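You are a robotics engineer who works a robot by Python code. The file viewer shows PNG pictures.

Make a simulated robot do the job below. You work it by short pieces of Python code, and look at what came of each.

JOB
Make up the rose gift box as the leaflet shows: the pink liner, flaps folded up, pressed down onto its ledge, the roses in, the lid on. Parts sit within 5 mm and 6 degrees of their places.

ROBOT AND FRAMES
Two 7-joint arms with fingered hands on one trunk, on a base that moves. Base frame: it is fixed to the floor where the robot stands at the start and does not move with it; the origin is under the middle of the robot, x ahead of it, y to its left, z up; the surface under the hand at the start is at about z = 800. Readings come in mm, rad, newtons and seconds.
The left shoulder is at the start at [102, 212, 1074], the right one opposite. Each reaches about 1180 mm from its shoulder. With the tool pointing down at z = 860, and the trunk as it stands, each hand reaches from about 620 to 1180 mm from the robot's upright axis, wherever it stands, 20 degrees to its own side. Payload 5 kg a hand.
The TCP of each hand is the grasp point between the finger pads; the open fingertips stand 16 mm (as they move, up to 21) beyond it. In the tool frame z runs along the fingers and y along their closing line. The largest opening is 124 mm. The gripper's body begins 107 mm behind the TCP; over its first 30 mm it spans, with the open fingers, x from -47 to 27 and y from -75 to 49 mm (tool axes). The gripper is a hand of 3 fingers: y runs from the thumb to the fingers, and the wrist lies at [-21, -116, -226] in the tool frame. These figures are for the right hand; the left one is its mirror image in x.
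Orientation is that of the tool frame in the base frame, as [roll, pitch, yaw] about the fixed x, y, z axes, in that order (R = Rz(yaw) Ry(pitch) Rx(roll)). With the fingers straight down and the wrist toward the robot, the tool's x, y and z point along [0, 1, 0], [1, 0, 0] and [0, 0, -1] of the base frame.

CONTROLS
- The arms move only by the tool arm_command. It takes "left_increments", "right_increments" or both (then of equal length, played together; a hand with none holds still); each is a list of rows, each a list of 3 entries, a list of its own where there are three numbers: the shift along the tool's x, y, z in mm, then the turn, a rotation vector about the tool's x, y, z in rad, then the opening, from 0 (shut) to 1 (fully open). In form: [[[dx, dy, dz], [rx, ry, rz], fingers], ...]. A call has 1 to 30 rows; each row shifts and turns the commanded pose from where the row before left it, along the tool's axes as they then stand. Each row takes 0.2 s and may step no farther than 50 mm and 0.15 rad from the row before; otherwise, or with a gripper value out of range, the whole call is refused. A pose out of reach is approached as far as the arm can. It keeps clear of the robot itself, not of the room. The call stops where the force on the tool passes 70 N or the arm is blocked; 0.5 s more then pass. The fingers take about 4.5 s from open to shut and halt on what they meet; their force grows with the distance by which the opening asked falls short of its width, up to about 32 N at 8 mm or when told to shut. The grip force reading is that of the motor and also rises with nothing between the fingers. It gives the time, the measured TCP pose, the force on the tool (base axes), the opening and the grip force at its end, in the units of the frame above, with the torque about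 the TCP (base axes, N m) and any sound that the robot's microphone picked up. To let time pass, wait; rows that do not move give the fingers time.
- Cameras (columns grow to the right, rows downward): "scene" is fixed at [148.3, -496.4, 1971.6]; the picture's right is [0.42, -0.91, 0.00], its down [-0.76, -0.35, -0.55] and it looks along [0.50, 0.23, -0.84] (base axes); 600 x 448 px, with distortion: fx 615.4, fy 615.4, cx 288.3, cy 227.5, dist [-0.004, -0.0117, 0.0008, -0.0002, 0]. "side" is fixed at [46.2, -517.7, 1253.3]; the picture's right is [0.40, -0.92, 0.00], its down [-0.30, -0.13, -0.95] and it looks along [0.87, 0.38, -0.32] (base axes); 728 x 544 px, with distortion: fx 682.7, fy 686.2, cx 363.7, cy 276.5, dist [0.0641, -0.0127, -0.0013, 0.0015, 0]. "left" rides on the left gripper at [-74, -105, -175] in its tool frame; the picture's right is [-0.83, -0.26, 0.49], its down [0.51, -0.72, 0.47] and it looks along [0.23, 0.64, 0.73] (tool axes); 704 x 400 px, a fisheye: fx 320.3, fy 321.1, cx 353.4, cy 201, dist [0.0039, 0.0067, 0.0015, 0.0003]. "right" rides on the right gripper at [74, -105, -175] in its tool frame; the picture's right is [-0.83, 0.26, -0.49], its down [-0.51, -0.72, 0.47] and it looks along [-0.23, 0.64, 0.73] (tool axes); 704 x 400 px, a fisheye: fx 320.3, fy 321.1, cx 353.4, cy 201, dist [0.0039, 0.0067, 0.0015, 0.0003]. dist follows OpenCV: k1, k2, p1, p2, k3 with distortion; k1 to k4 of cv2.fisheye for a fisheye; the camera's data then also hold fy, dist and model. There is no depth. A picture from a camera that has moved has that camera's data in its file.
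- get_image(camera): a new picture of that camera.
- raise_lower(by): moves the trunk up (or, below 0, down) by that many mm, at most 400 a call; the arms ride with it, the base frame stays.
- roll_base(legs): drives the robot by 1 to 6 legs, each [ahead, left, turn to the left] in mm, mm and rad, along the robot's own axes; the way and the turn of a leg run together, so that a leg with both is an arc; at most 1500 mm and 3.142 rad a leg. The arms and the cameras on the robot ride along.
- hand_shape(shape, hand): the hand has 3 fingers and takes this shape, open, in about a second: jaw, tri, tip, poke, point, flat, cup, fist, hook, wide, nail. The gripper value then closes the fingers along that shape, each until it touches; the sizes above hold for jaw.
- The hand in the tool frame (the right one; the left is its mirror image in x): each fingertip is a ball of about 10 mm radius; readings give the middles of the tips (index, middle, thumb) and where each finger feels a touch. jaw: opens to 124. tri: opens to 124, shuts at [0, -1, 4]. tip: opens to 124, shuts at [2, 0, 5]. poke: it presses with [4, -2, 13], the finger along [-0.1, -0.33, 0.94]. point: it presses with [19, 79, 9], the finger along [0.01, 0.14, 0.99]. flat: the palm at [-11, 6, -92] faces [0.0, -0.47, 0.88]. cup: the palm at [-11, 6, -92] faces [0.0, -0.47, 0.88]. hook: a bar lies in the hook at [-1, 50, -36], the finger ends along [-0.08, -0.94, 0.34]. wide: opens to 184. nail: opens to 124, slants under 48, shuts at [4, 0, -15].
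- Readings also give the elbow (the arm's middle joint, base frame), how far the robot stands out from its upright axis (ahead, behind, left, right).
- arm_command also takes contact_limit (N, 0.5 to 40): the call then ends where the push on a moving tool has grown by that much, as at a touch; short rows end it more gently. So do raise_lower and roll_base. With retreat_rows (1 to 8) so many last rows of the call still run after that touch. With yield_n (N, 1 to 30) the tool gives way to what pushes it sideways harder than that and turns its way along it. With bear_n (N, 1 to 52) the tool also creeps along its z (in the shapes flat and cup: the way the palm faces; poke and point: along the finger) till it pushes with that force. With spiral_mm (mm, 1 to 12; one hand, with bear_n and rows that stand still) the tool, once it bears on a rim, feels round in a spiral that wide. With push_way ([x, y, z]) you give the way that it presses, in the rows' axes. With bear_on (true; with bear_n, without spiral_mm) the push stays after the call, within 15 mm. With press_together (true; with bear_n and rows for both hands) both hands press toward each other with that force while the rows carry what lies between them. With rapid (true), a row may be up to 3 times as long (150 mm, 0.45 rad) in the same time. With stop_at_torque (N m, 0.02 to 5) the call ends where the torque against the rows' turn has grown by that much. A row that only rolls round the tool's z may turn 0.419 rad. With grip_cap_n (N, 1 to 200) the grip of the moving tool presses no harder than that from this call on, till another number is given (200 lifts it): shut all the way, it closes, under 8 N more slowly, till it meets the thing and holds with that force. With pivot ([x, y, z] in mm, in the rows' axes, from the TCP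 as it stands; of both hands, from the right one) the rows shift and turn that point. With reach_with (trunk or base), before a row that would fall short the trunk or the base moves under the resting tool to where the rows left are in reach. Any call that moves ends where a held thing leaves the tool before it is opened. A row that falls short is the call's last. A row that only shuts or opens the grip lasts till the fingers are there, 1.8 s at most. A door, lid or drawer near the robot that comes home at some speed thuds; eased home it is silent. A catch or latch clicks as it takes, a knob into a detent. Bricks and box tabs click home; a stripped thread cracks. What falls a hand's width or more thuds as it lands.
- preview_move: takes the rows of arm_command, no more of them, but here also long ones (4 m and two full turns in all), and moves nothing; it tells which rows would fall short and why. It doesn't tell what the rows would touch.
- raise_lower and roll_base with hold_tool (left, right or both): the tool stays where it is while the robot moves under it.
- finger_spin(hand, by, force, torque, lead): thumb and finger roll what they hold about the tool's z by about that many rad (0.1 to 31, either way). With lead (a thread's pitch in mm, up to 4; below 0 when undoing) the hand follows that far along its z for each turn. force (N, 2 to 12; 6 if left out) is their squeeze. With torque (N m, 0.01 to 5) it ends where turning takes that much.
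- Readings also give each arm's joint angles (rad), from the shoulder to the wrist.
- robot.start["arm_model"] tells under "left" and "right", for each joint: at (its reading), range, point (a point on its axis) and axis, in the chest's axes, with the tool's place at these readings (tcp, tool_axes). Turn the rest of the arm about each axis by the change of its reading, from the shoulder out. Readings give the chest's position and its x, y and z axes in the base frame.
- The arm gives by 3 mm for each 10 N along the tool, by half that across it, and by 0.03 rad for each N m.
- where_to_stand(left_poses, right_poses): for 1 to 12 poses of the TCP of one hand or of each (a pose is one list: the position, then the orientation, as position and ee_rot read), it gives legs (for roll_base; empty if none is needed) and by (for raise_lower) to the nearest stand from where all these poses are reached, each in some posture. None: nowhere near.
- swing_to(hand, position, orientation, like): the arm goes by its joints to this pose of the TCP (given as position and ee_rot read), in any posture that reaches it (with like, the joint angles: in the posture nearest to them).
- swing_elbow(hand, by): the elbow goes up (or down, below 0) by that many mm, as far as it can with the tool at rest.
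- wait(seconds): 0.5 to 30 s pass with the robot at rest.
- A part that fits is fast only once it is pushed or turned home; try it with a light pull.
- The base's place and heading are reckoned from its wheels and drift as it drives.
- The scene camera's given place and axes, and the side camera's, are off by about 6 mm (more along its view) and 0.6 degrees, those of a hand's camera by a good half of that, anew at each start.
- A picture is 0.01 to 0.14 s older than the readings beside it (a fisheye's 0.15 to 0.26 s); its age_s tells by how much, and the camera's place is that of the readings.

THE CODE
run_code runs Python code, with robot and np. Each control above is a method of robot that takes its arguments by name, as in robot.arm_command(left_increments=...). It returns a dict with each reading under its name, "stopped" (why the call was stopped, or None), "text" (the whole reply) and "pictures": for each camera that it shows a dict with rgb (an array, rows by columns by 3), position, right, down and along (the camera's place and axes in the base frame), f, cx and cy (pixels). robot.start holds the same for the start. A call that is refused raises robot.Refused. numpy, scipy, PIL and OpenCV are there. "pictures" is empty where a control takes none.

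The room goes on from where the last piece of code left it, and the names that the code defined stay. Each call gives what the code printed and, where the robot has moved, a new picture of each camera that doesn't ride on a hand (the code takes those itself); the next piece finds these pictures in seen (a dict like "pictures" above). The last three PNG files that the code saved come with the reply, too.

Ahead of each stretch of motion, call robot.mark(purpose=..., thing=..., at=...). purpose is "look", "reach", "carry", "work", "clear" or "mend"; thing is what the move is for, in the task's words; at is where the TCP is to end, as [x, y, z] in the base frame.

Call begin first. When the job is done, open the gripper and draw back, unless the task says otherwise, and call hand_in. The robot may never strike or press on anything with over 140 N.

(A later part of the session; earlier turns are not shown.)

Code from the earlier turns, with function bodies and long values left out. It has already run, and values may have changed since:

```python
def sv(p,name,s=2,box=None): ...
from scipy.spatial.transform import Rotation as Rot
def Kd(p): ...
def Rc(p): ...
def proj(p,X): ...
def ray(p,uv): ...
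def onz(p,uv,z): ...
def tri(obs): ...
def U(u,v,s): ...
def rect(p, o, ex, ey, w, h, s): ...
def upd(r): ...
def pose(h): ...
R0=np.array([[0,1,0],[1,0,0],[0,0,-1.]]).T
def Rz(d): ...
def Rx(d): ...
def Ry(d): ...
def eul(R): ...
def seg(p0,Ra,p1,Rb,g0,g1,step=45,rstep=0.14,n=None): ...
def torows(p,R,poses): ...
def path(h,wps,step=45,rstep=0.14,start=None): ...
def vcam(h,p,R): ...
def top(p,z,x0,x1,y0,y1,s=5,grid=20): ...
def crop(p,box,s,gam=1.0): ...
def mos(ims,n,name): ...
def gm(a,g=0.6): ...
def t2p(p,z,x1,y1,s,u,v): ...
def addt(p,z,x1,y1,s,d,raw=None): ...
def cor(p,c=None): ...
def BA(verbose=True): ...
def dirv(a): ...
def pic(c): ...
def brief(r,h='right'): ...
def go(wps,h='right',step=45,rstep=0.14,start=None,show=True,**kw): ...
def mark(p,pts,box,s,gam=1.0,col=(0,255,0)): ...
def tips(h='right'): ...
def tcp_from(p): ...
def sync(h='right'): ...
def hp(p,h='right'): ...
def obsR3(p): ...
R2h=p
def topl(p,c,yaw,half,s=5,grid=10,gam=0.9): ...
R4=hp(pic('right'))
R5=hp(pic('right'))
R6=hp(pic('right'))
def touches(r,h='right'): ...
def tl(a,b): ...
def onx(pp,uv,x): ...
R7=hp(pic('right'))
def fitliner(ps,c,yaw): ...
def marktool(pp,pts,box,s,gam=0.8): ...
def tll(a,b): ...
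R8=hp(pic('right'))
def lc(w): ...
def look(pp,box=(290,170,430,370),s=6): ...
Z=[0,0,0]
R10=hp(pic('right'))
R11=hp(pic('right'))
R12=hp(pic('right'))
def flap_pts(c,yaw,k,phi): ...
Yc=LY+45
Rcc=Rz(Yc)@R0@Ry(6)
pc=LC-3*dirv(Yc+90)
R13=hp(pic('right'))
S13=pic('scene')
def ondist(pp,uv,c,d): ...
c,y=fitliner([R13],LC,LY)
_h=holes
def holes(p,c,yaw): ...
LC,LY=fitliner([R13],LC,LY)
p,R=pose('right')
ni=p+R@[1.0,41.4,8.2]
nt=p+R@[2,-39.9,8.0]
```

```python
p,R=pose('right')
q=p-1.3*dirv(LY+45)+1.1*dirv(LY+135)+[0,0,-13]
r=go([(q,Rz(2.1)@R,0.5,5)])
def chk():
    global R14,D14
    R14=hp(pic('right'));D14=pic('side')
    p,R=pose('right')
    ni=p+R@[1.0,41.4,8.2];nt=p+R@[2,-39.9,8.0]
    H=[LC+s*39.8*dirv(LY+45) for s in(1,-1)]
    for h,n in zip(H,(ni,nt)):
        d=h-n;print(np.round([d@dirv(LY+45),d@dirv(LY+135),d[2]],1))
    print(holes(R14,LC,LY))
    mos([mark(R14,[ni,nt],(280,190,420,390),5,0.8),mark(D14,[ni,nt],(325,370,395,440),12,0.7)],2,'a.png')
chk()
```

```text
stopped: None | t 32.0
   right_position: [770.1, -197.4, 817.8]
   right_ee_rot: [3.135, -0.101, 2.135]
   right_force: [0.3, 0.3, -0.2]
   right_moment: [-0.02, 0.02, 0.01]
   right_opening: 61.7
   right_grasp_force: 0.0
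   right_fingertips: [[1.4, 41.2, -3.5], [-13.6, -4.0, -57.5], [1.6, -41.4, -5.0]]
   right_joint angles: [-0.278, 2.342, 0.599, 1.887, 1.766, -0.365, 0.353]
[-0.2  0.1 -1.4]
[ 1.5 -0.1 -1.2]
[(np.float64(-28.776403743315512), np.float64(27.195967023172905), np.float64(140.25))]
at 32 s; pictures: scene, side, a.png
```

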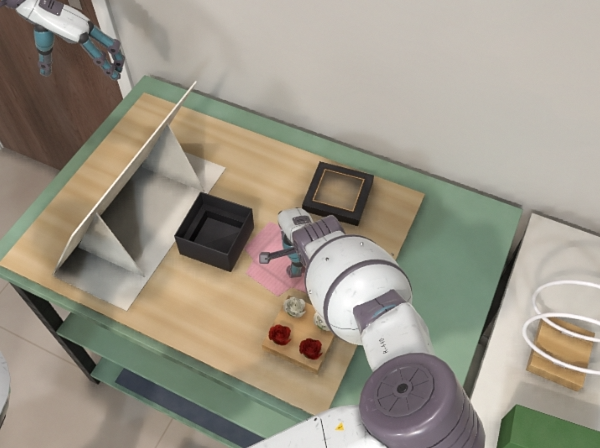

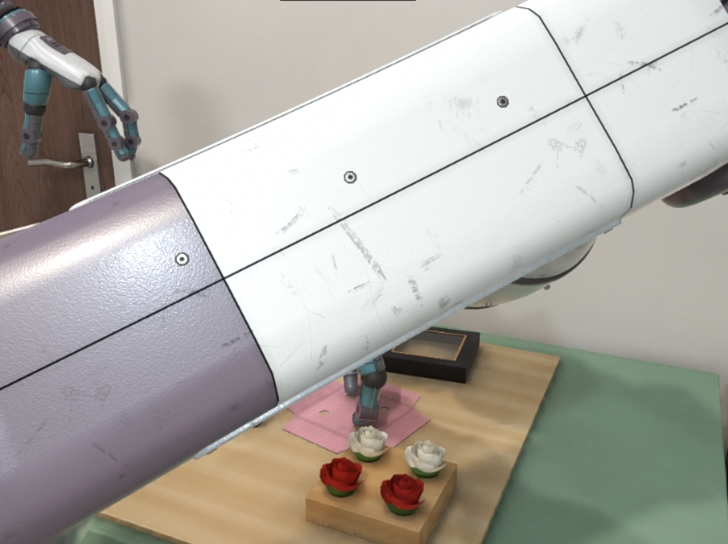

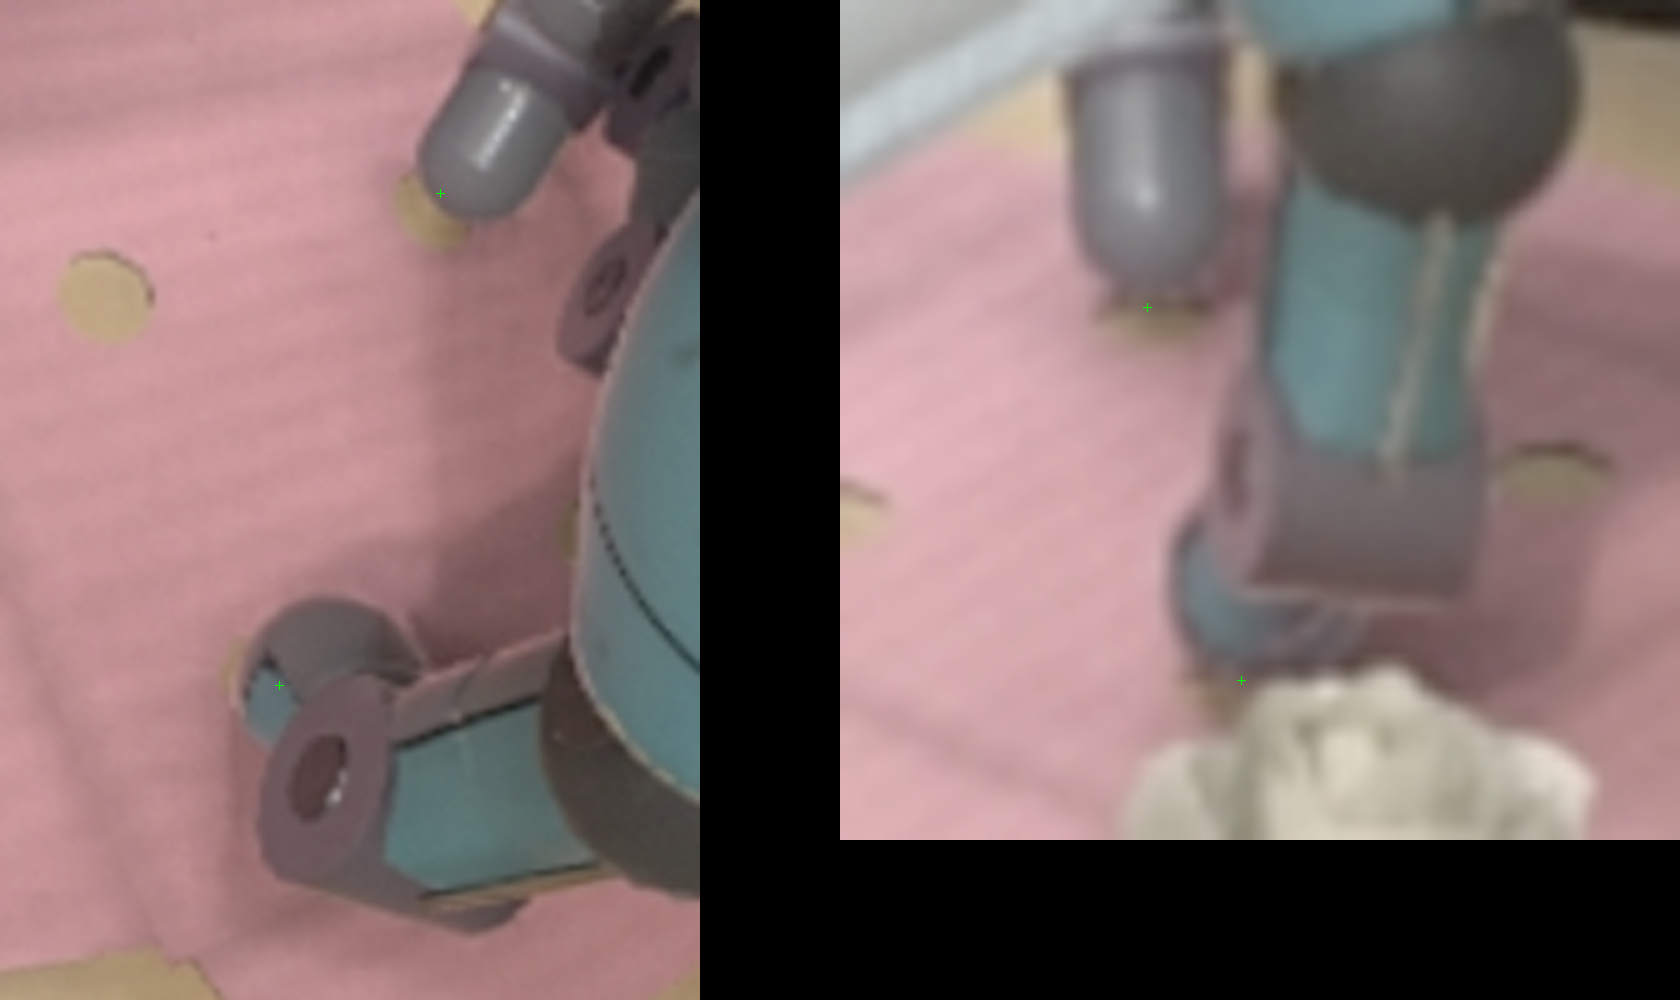

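```python
p,R=pose('right');dn=R.T@[0,0,-1.]
d=R.T@(np.array([0,0,-2.5])-0.3*dirv(LY+135))
r=upd(robot.arm_command(right_increments=[[d.tolist(),Z,0.5]]+[[Z,Z,0.5]]*4,bear_n=6,push_way=dn.tolist()));brief(r)
chk()
def tw(r):
    p,R=pose('right')
    return [None if t is None else p+R@np.array(t) for t in r.get('right_touch',[])]
for t in tw(r):
    if t is not None: print((t-LC)@dirv(LY+45),(t-LC)@dirv(LY+135),t[2])
```

```text
stopped: None | t 33.2
   right_position: [769.6, -195.6, 816.8]
   right_ee_rot: [-3.14, -0.101, 2.135]
   right_force: [0.0, 0.8, 6.3]
   right_mean force: [0.11, 0.3, 7.38]
   right_moment: [-0.1, 0.19, 0.03]
   right_opening: 61.7
   right_grasp_force: 0.0
   right_fingertips: [[1.4, 41.2, -3.5], [-13.6, -4.0, -57.5], [1.6, -41.4, -5.0]]
   right_touch: [-, -, [-4.4, -41.0, 8.2]]
   right_joint angles: [-0.283, 2.349, 0.602, 1.88, 1.772, -0.375, 0.347]
[-0.7 -1.7 -0.1]
[ 1.  -1.9 -0.5]
[(np.float64(-26.95710940825883), np.float64(30.228714346530438), np.float64(146.8125))]
-41.88127626511439 -4.4781443977505555 808.263120069973
at 33 s; pictures: scene, side, a.png
```

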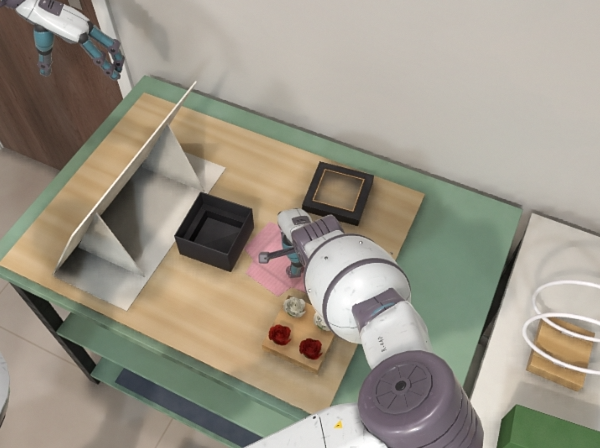

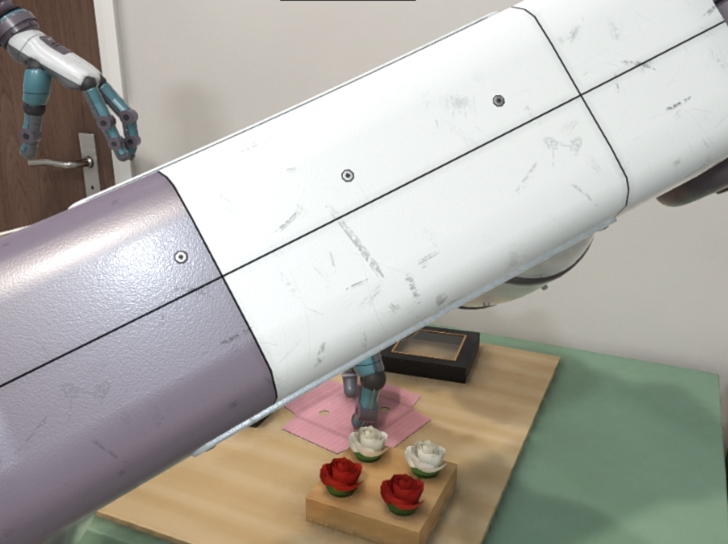

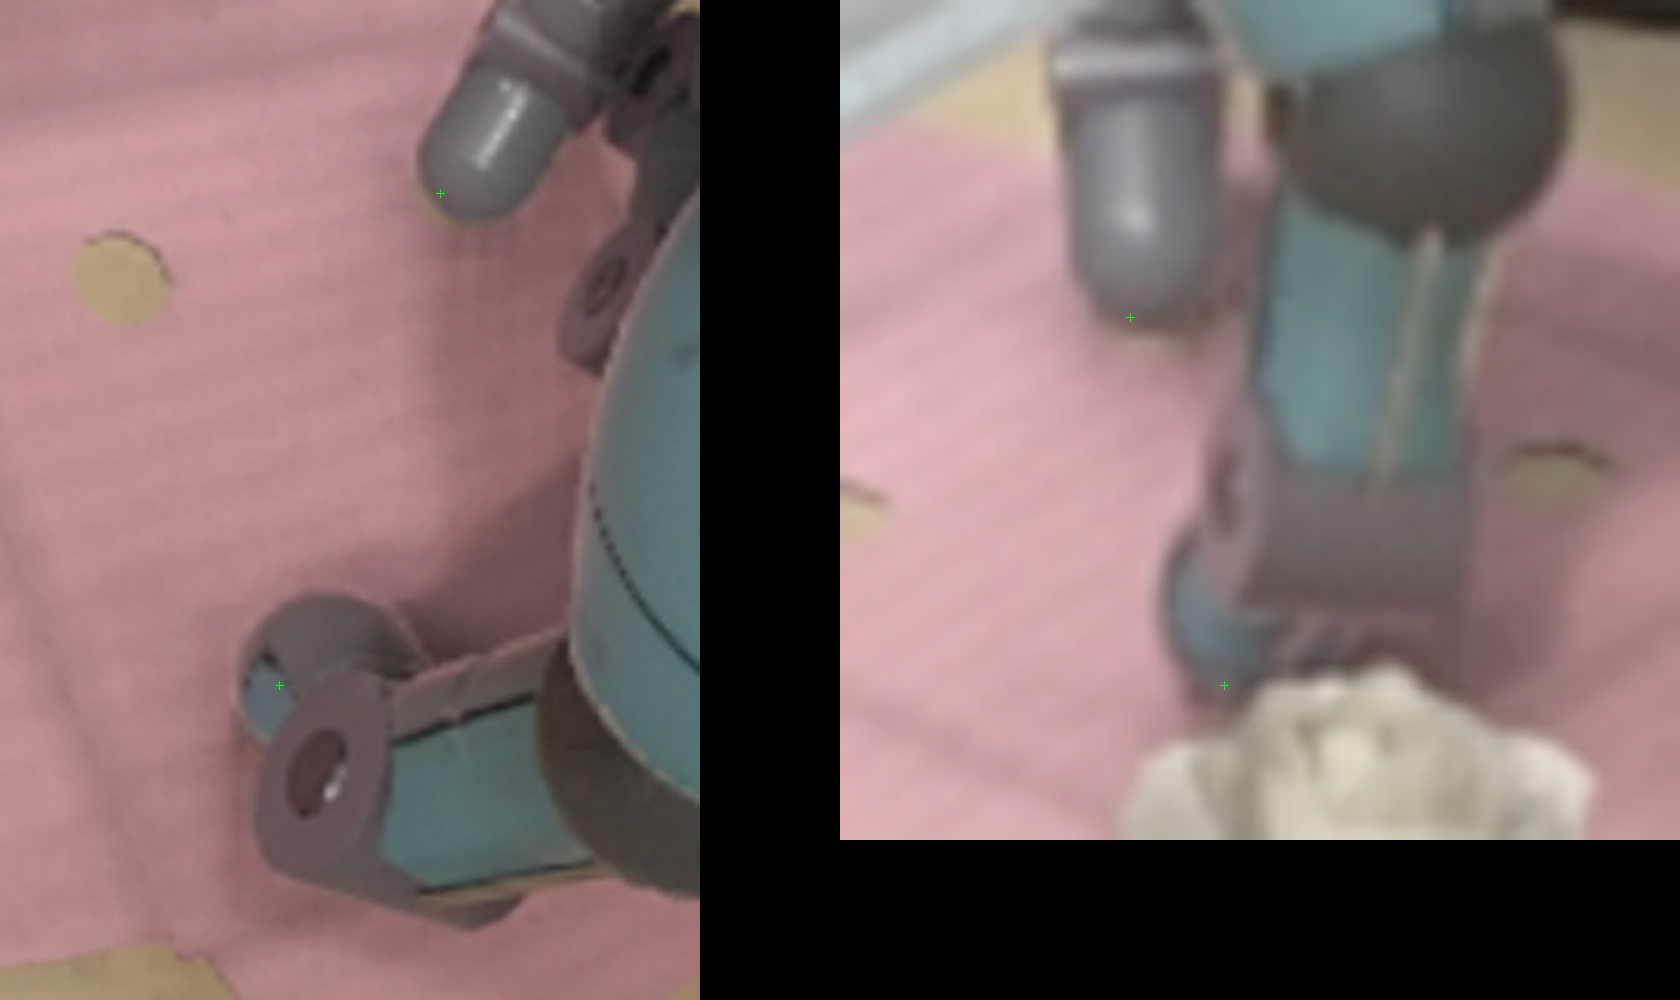

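```python
for n,q in (('R2',R2h),('R4',R4),('R5',R5),('R6',R6),('R7',R7),('R8',R8),('R10',R10),('R11',R11),('R12',R12),('R13',R13),('R14',R14)):
    c,y=([773.46,-209.41,808.6],-20.1) if n in('R2','R4','R5') else (LC,LY)
    f=lambda pp:[np.round(h[:2],1).tolist() for h in holes(pp,c,y) if h[1]>0]
    t,R=tcp_from(q['orig'])
    print(n,t-q['tcp'][0],np.degrees(Rot.from_matrix(R@q['tcp'][1].T).as_rotvec()),f(q),f(q['orig']))
```

```text
R2 [ 1.58 -2.43 -0.51] [-0.06  0.18  0.02] [] []
R4 [ 2.67 -2.63  1.26] [-0.07 -0.04  0.09] [] [[-26.1, 29.0]]
R5 [ 2.08 -2.    1.82] [ 0.01  0.08 -0.  ] [] []
R6 [ 2.32 -0.66  0.52] [-0.13 -0.06  0.01] [] []
R7 [ 1.63 -2.75  0.02] [-0.08 -0.07  0.12] [[-26.6, 30.2]] [[-24.6, 27.8]]
R8 [ 1.49 -0.04 -0.59] [ 0.01  0.03 -0.01] [[29.7, 27.4]] [[30.9, 27.8]]
R10 [ 0.77 -0.42 -0.28] [ 0.03  0.01 -0.07] [[30.3, 27.5]] [[31.1, 27.3]]
R11 [ 0.65  0.02 -0.5 ] [ 0.03  0.04 -0.13] [[30.2, 27.3]] [[30.6, 27.6]]
R12 [ 1.32 -2.39  0.81] [-0.14  0.1  -0.07] [[27.7, 28.3]] [[30.1, 26.3]]
R13 [ 0.09  0.21 -0.21] [-0.02  0.06  0.08] [[28.2, 28.2], [-28.2, 28.1]] [[28.0, 28.3], [-28.3, 28.3]]
R14 [ 1.58 -2.06  0.04] [-0.21 -0.06  0.08] [[-27.0, 30.2]] [[-25.0, 28.5]]
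at 33 s; pictures: none, as the robot has not moved
```

```python
p,R=pose('right');dn=R.T@[0,0,-1.];ax=R.T@dirv(LY+135)
d=R.T@(-1.6*dirv(LY+135))
r=upd(robot.arm_command(right_increments=[[(d/2).tolist(),(ax*0.005).tolist(),0.5]]*2+[[Z,Z,0.5]]*3,bear_n=5,push_way=dn.tolist()));brief(r)
chk()
for t in tw(r):
    if t is not None: print((t-LC)@dirv(LY+45),(t-LC)@dirv(LY+135),t[2])
```

```text
stopped: None | t 34.4
   right_position: [770.0, -197.7, 815.9]
   right_ee_rot: [-3.132, -0.099, 2.133]
   right_force: [0.7, 3.0, 4.5]
   right_mean force: [1.43, 2.07, 4.93]
   right_moment: [-0.06, 0.14, -0.04]
   right_opening: 62.0
   right_grasp_force: 0.1
   right_fingertips: [[1.4, 41.2, -3.5], [-13.6, -4.0, -57.5], [1.6, -41.7, -4.7]]
   right_touch: [-, -, [-4.1, -40.7, 8.6]]
   right_joint angles: [-0.284, 2.349, 0.606, 1.876, 1.78, -0.382, 0.342]
[0.2 0.4 1.2]
[1.9 0.1 0.1]
[(np.float64(-27.517449517120284), np.float64(27.812554872695344), np.float64(142.375))]
-42.4247378608785 -6.101470752676999 807.3257696907148
at 35 s; pictures: scene, side, a.png
```

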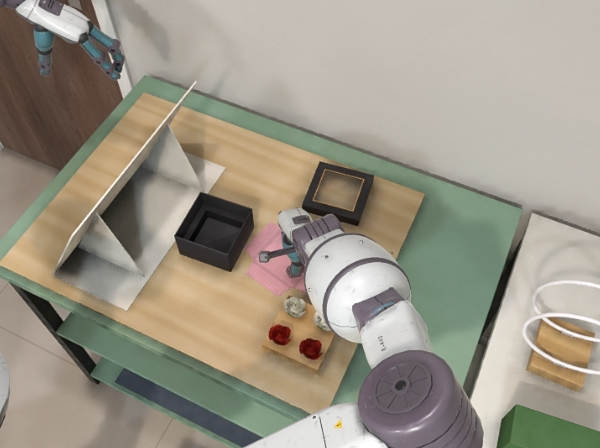

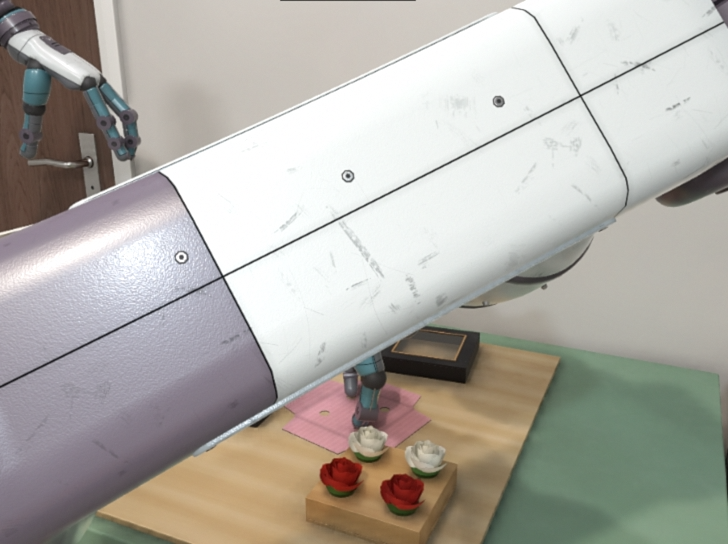

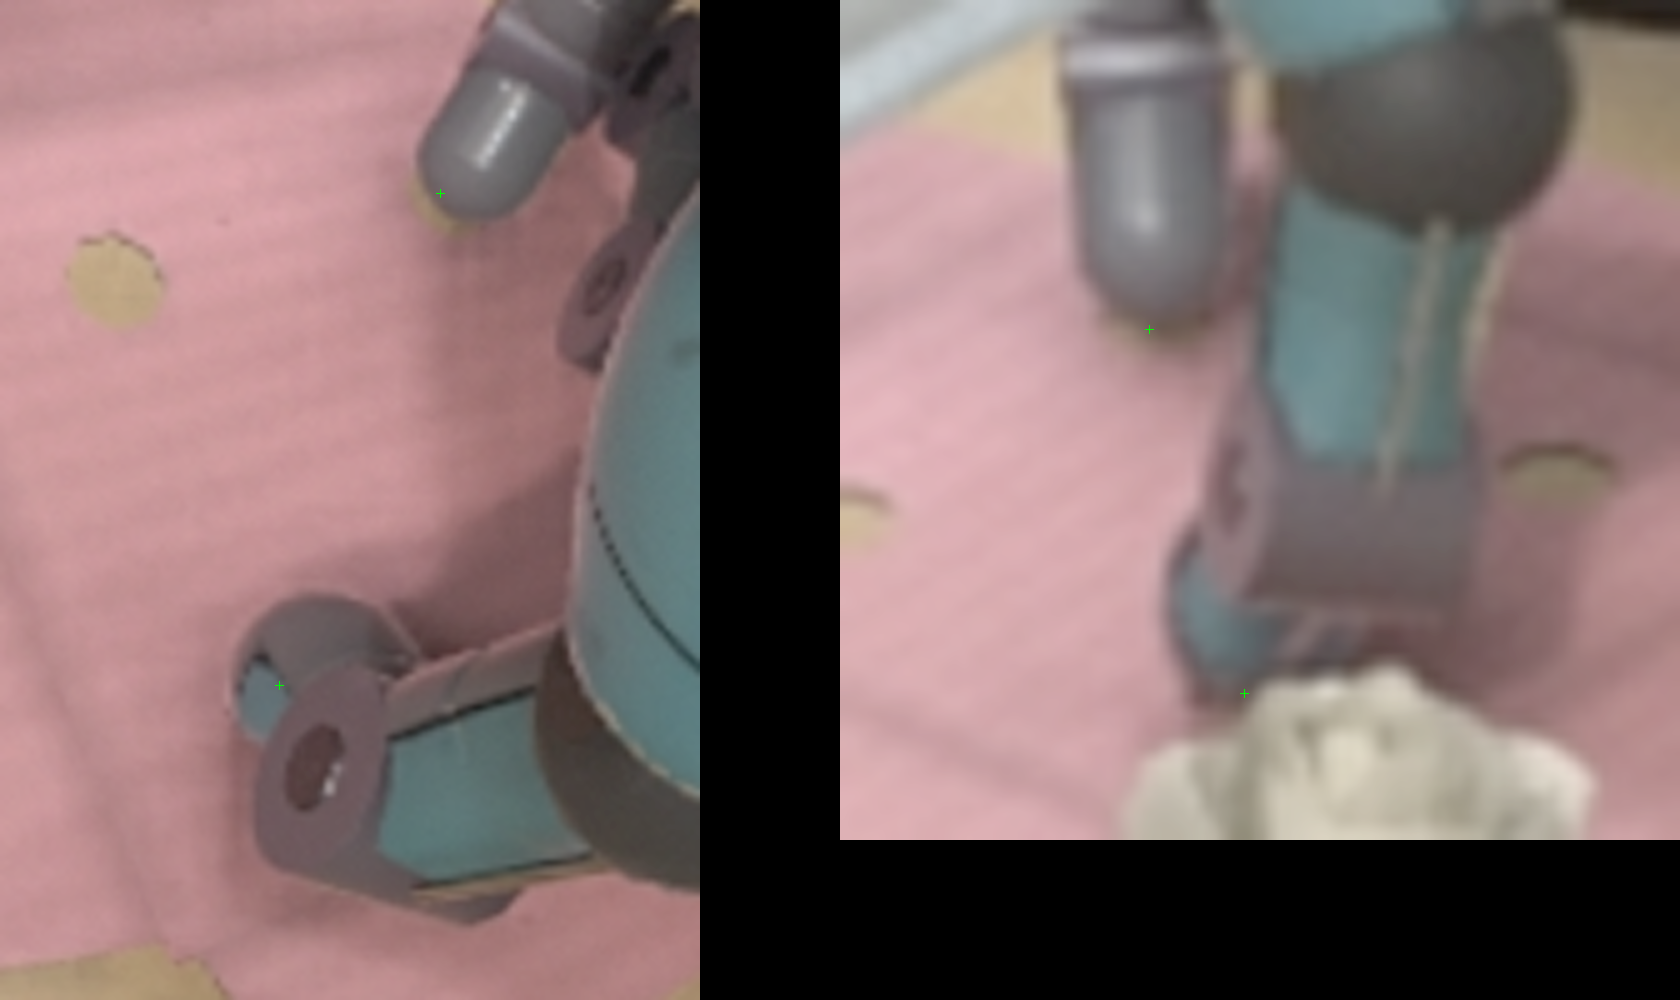

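```python
p,R=pose('right');dn=R.T@[0,0,-1.];ax=R.T@dirv(LY+135)
r=upd(robot.arm_command(right_increments=[[Z,(ax*0.007).tolist(),0.5]]*2+[[Z,Z,0.5]]*2,bear_n=6,push_way=dn.tolist(),pivot=[0,-41,8]));brief(r)
if r['right_touch'][0]:
    r=upd(robot.arm_command(right_increments=[[(dn*1.3).tolist(),Z,0.472],[(dn*1.3).tolist(),Z,0.472]]+[[Z,Z,0.472]]*3,bear_n=6,push_way=dn.tolist(),grip_cap_n=7));brief(r)
chk()
for t in tw(r):
    if t is not None: print((t-LC)@dirv(LY+45),(t-LC)@dirv(LY+135),t[2])
```

```text
stopped: None | t 35.9
   right_position: [770.8, -197.2, 816.4]
   right_ee_rot: [-3.124, -0.101, 2.133]
   right_force: [0.1, 0.3, 6.7]
   right_mean force: [-0.02, 1.31, 6.24]
   right_moment: [0.13, -0.14, -0.01]
   right_opening: 61.4
   right_grasp_force: 0.1
   right_fingertips: [[1.0, 40.2, -3.7], [-13.6, -4.0, -57.5], [0.3, -42.7, -4.9]]
   right_touch: [[4.3, 41.5, 7.9], -, [-4.9, -42.6, 8.2]]
   right_joint angles: [-0.29, 2.351, 0.613, 1.869, 1.794, -0.393, 0.328]
stopped: None | t 37.4
   right_position: [769.8, -198.2, 813.9]
   right_ee_rot: [-3.12, -0.1, 2.133]
   right_force: [0.4, -0.9, 5.8]
   right_mean force: [0.86, -0.02, 4.31]
   right_moment: [0.02, -0.01, -0.04]
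   right_opening: 57.9
   right_grasp_force: 0.2
   right_fingertips: [[0.8, 39.2, -7.0], [-13.2, -3.8, -56.1], [1.2, -40.2, -7.5]]
   right_touch: [[6.0, 36.2, 4.6], -, [-4.3, -38.1, 6.6]]
   right_joint angles: [-0.295, 2.353, 0.611, 1.868, 1.791, -0.393, 0.33]
[0.7 0.6 3.6]
[2.4 0.4 1.6]
[(np.float64(-28.275166389351085), np.float64(25.924292845257902), np.float64(150.25))]
33.93825652290571 3.938703965747836 809.1453596887748
-40.30783658583993 -6.8351818834452205 807.7237261930948
at 37 s; pictures: scene, side, a.png
```

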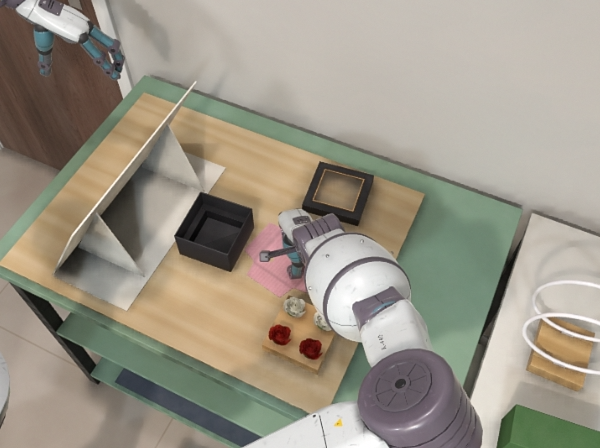

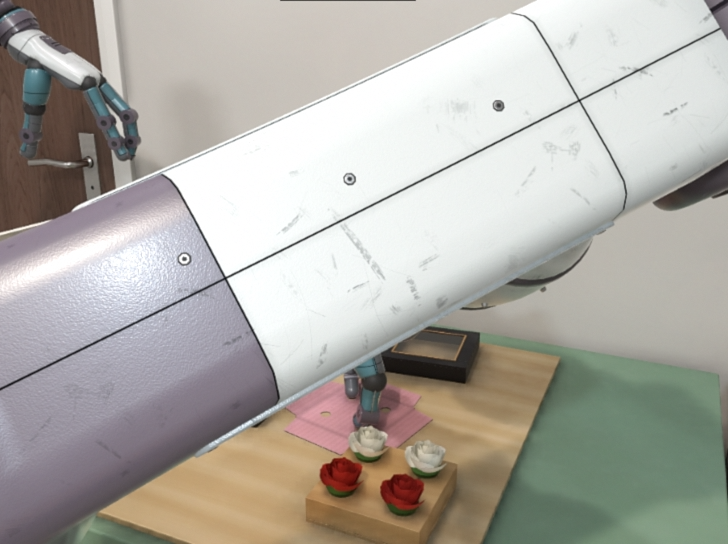

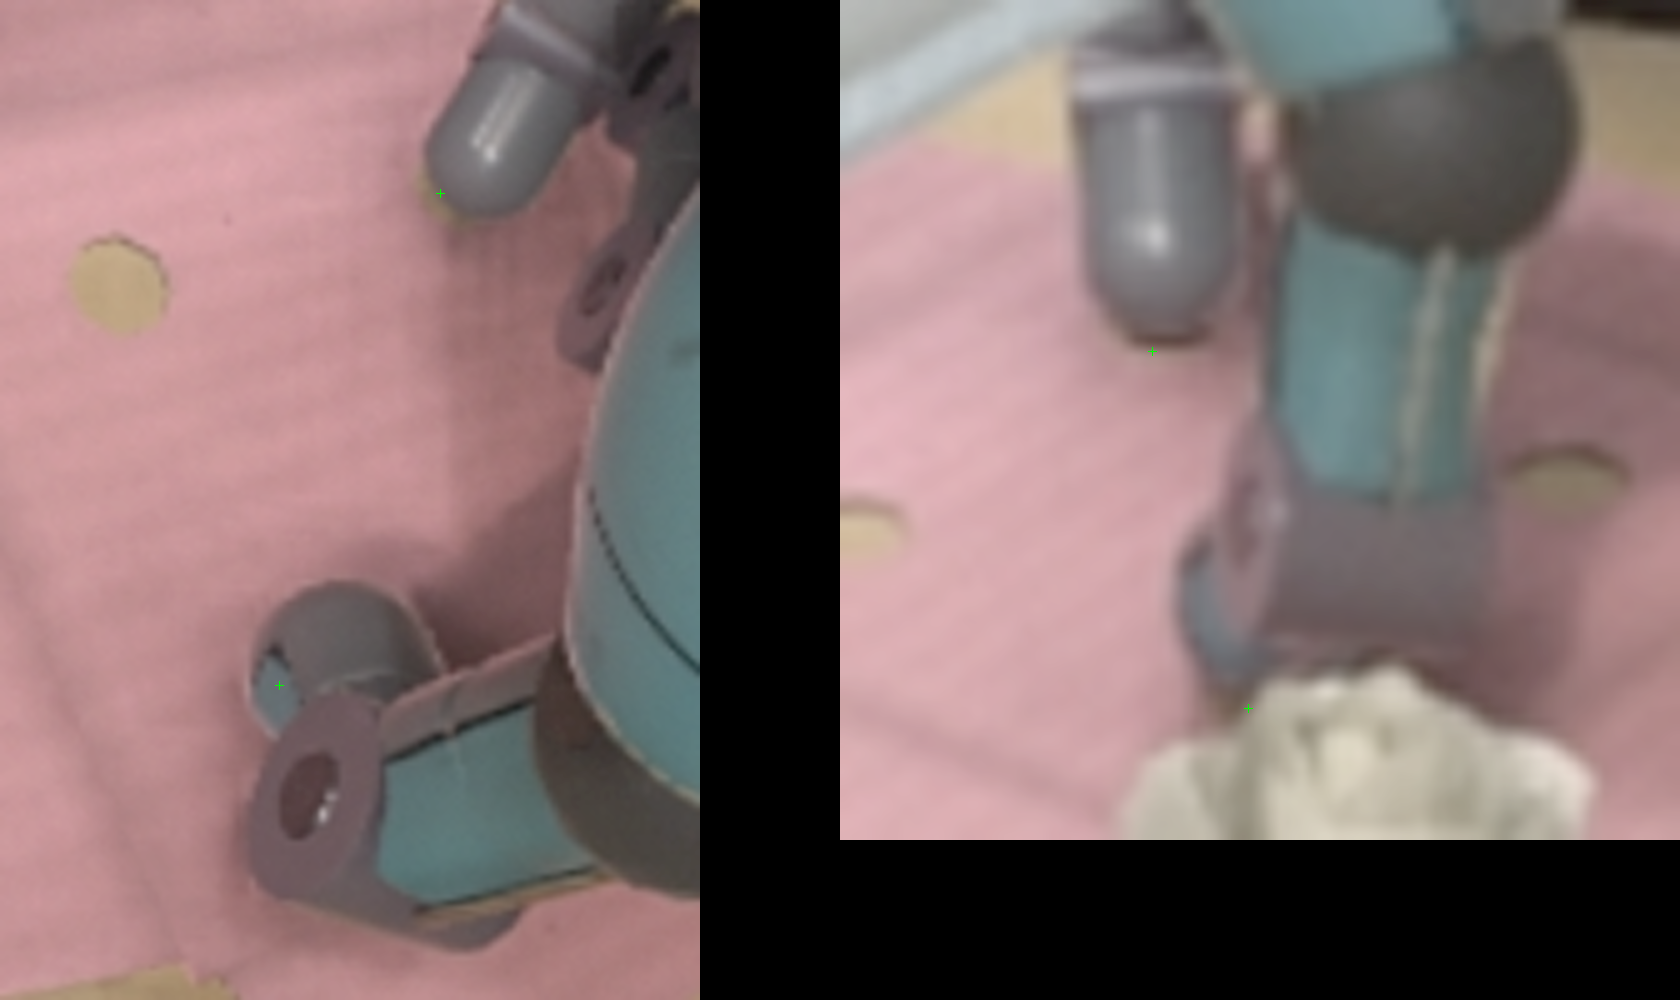

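```python
p,R=pose('right');dn=R.T@[0,0,-1.]
r=upd(robot.arm_command(right_increments=[[(dn*0.8).tolist(),Z,0.445],[(dn*0.4).tolist(),Z,0.445]]+[[Z,Z,0.42]]*3,bear_n=6,push_way=dn.tolist(),grip_cap_n=5));brief(r)
chk()
```

```text
stopped: None | t 38.8
   right_position: [769.9, -198.0, 809.9]
   right_ee_rot: [-3.119, -0.1, 2.133]
   right_force: [0.9, -1.9, 7.4]
   right_mean force: [1.46, -0.64, 4.94]
   right_moment: [-0.01, 0.11, 0.0]
   right_opening: 54.9
   right_grasp_force: 4.8
   right_fingertips: [[1.7, 37.8, -8.8], [-13.3, -4.5, -66.0], [1.6, -37.6, -9.4]]
   right_touch: [[3.3, 34.6, 1.0], -, [1.1, -34.0, 2.6]]
   right_joint angles: [-0.298, 2.354, 0.609, 1.866, 1.791, -0.391, 0.33]
[0.5 0.5 7.7]
[2.2 0.3 5.6]
[(np.float64(-28.82568421052632), np.float64(24.71578947368421), np.float64(148.4375))]
at 39 s; pictures: scene, side, a.png
```

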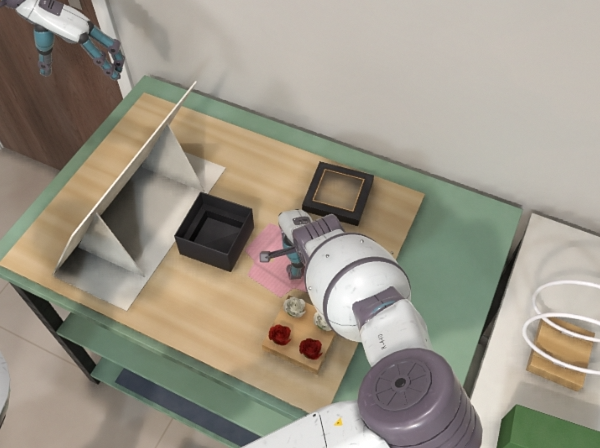

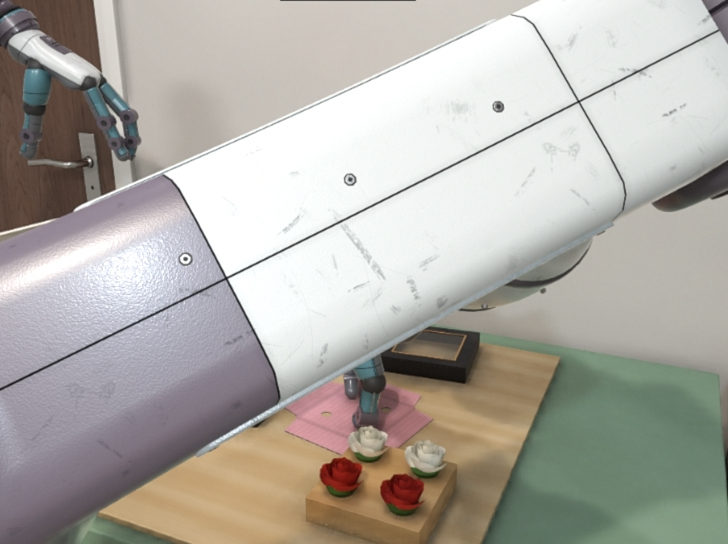

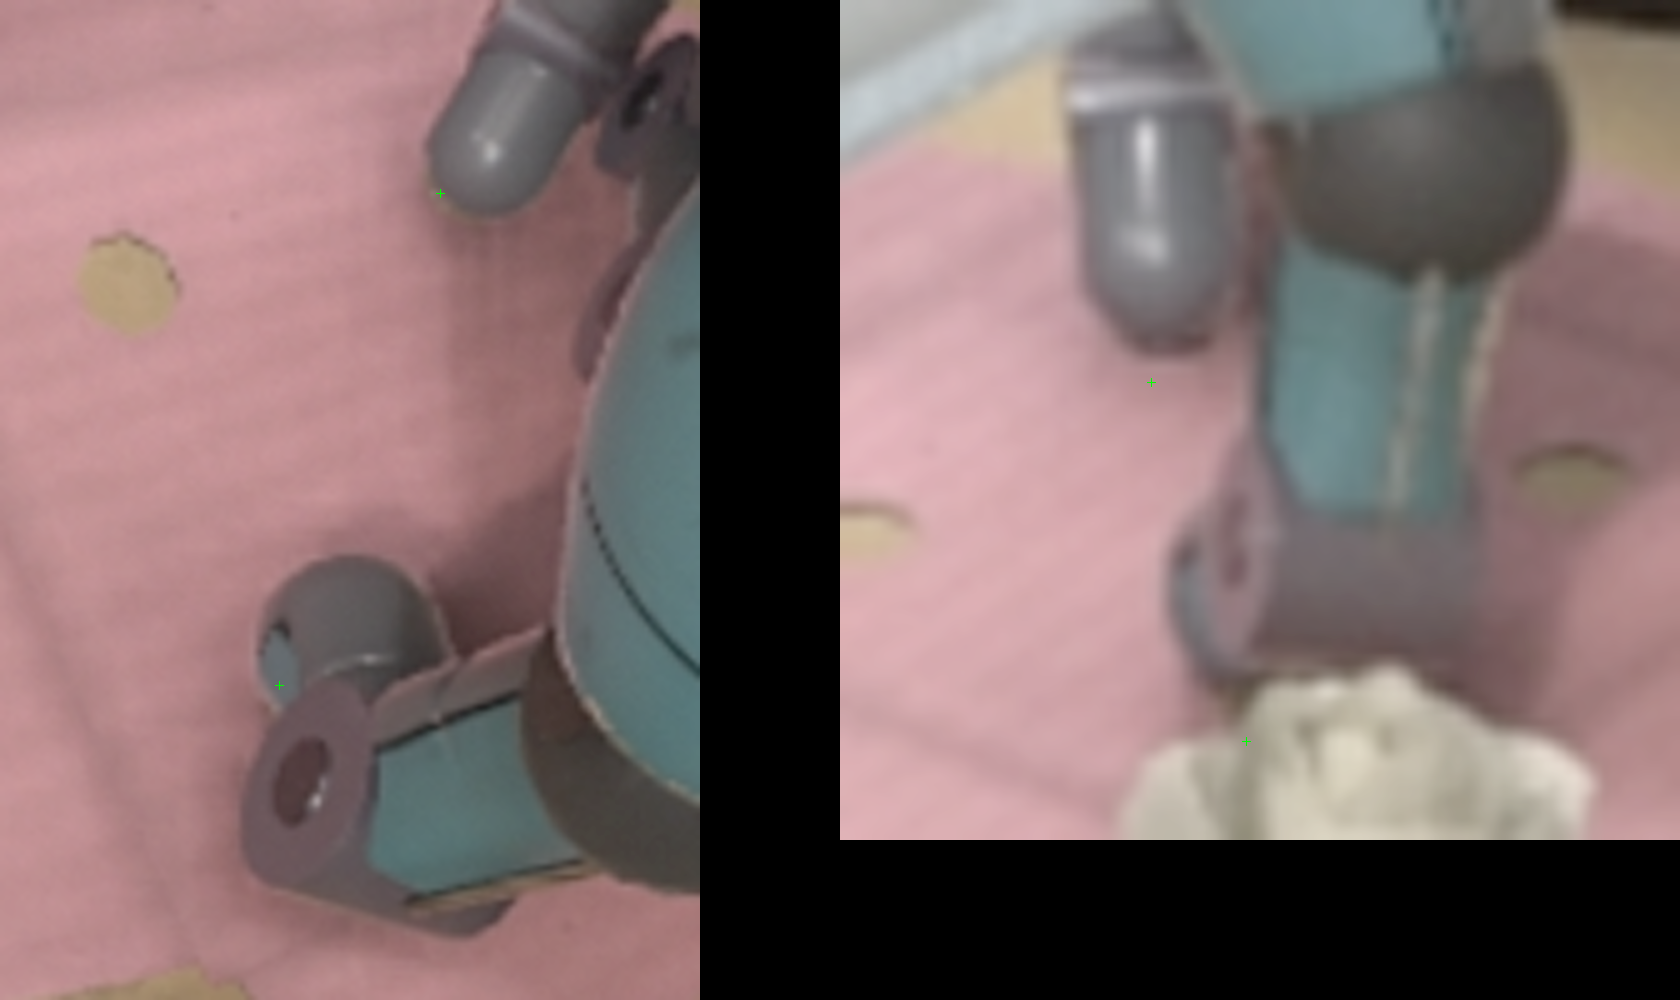

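```python
p,R=pose('right')
robot.mark(purpose='carry',thing='pink liner',at=[744,-36,884])
r=go([(p+[0,0,4],R,0.42,2),(p+[1,-3,18],R,0.42,7)])
R15=hp(pic('right'));D15=pic('side')
mos([crop(R15,(200,140,430,400),4,0.8),crop(D15,(265,340,445,470),5,0.8)],2,'a.png')
```

```text
stopped: None | t 40.1
   right_position: [772.2, -201.8, 826.7]
   right_ee_rot: [-3.12, -0.102, 2.131]
   right_force: [-0.2, 0.1, -0.2]
   right_moment: [0.0, -0.05, 0.04]
   right_opening: 55.2
   right_grasp_force: 5.3
   right_fingertips: [[1.7, 37.8, -8.8], [-12.9, -4.7, -69.4], [1.6, -37.6, -9.4]]
   right_touch: [[1.3, 34.1, 0.5], -, [-1.9, -34.0, 2.7]]
   right_joint angles: [-0.283, 2.337, 0.628, 1.864, 1.82, -0.426, 0.298]
at 40 s; pictures: scene, side, a.png
```

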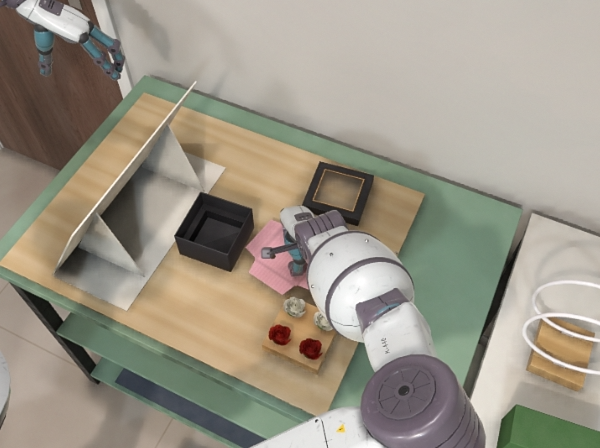

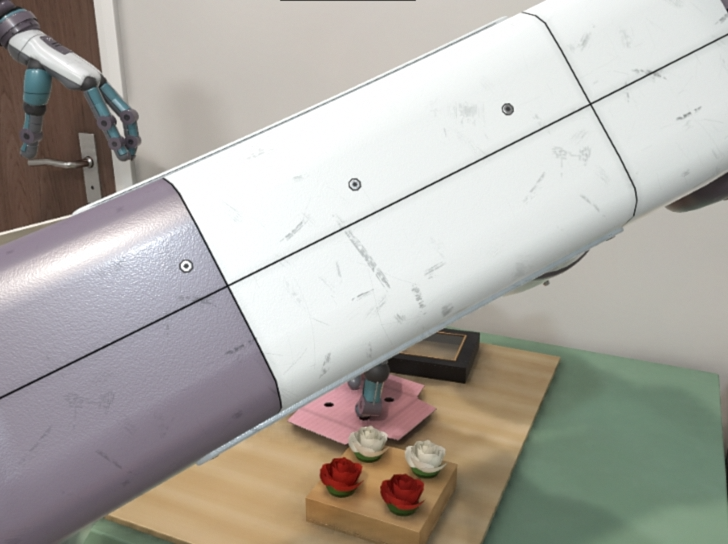

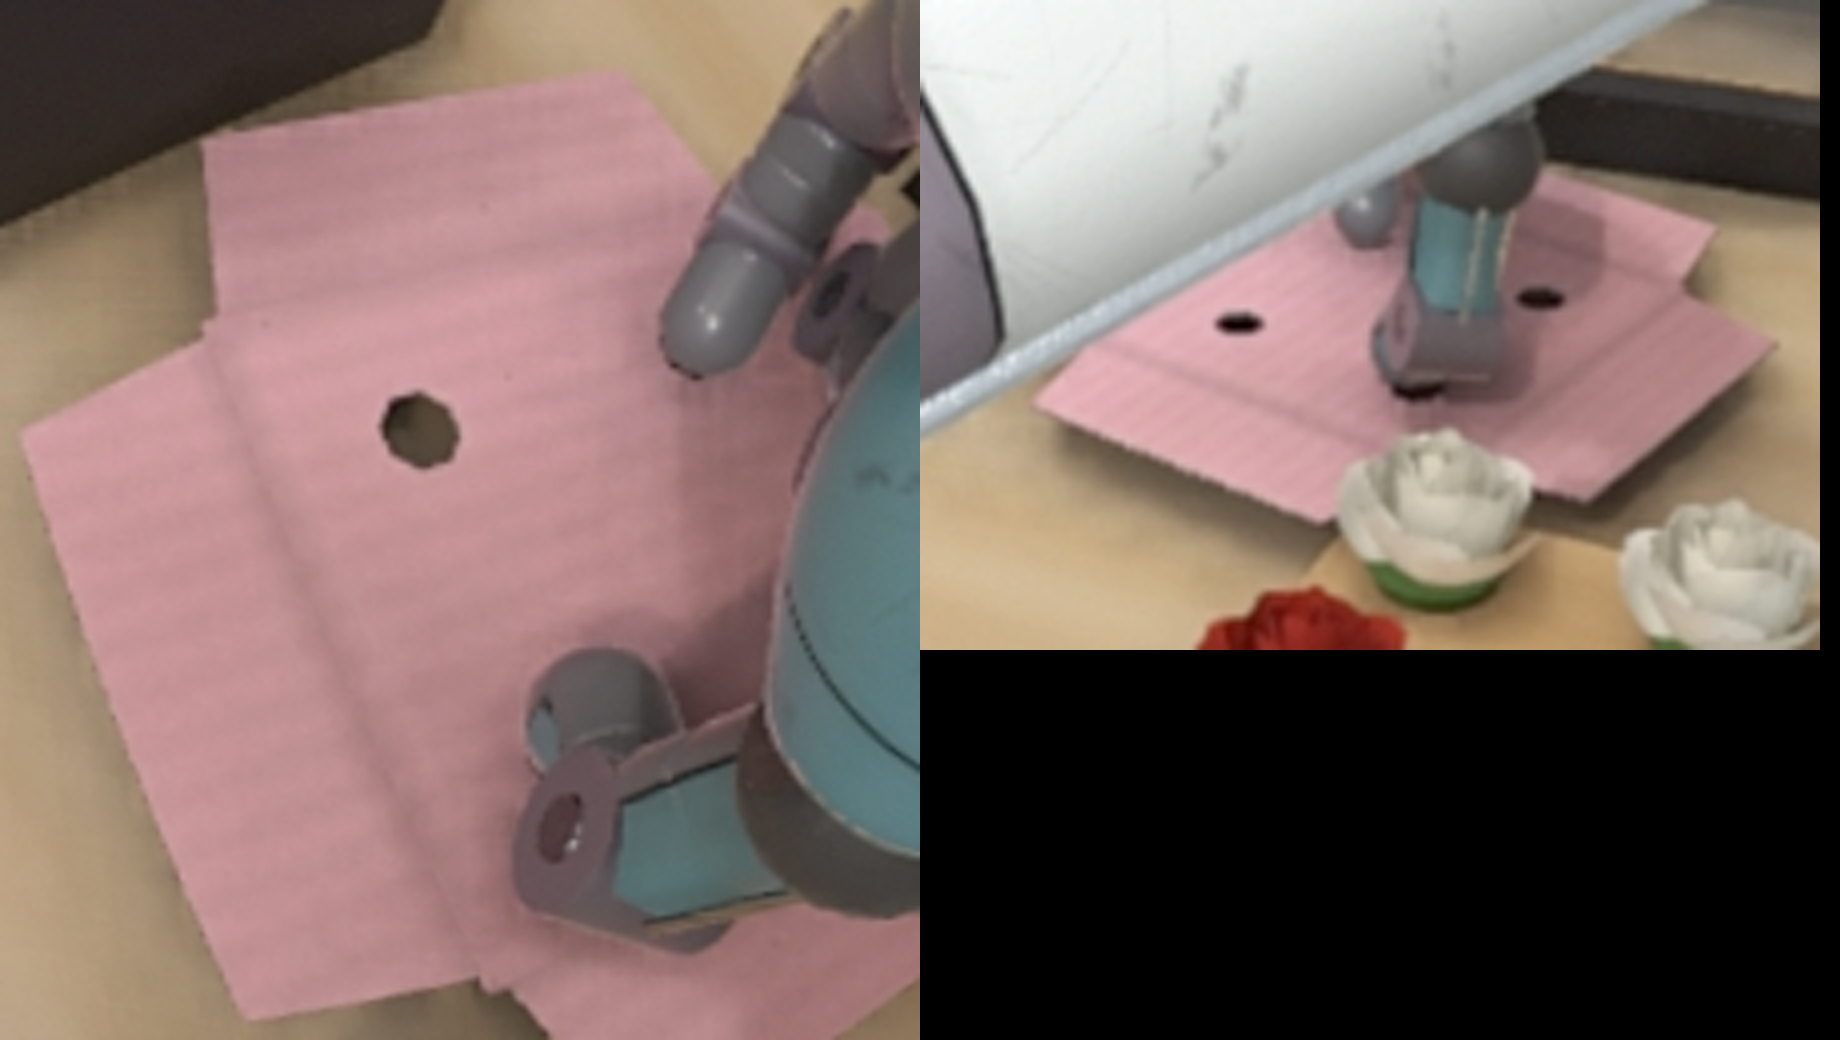

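```python
BC=np.array([744.0,-34.7,881.0]);BY=2.7
p,R=pose('right')
Rt=Rz(BY+20+45-32.1)@R
wps=[(p+[3,-6,45],R,0.42,15),(p+[2,0,72],R,0.42,15),(BC+[0,-12,22],Rt,0.42,20),(BC+[0,0,9],Rt,0.42,9)]
pv=robot.preview_move(right_increments=path('right',wps))['text'];print(pv)
if pv.startswith('every'):
    r=go(wps)
R16=hp(pic('right'));S16=pic('scene');D16=pic('side')
sv(R16,'a.png');sv(S16,'b.png',6,(140,150,300,290))
```

```text
every row is in reach
right fingertips at the last pose, as now bent (base frame): [[756.0, 1.0, 898.0], [760.0, -44.0, 957.0], [727.0, -69.0, 900.0]]
stopped: None | t 43.8
   right_position: [742.9, -34.3, 889.5]
   right_ee_rot: [-3.118, -0.101, 2.754]
   right_force: [0.0, 0.0, -0.2]
   right_moment: [0.0, -0.01, -0.01]
   right_opening: 55.2
   right_grasp_force: 4.7
   right_fingertips: [[1.7, 37.8, -8.8], [-12.9, -4.7, -69.4], [1.6, -37.6, -9.4]]
   right_touch: [[0.7, 33.9, 0.5], -, [-1.6, -33.3, 2.9]]
   right_joint angles: [-0.49, 2.473, 1.056, 1.758, 2.197, -0.721, -0.374]
at 44 s; pictures: scene, side, a.png, b.png
```

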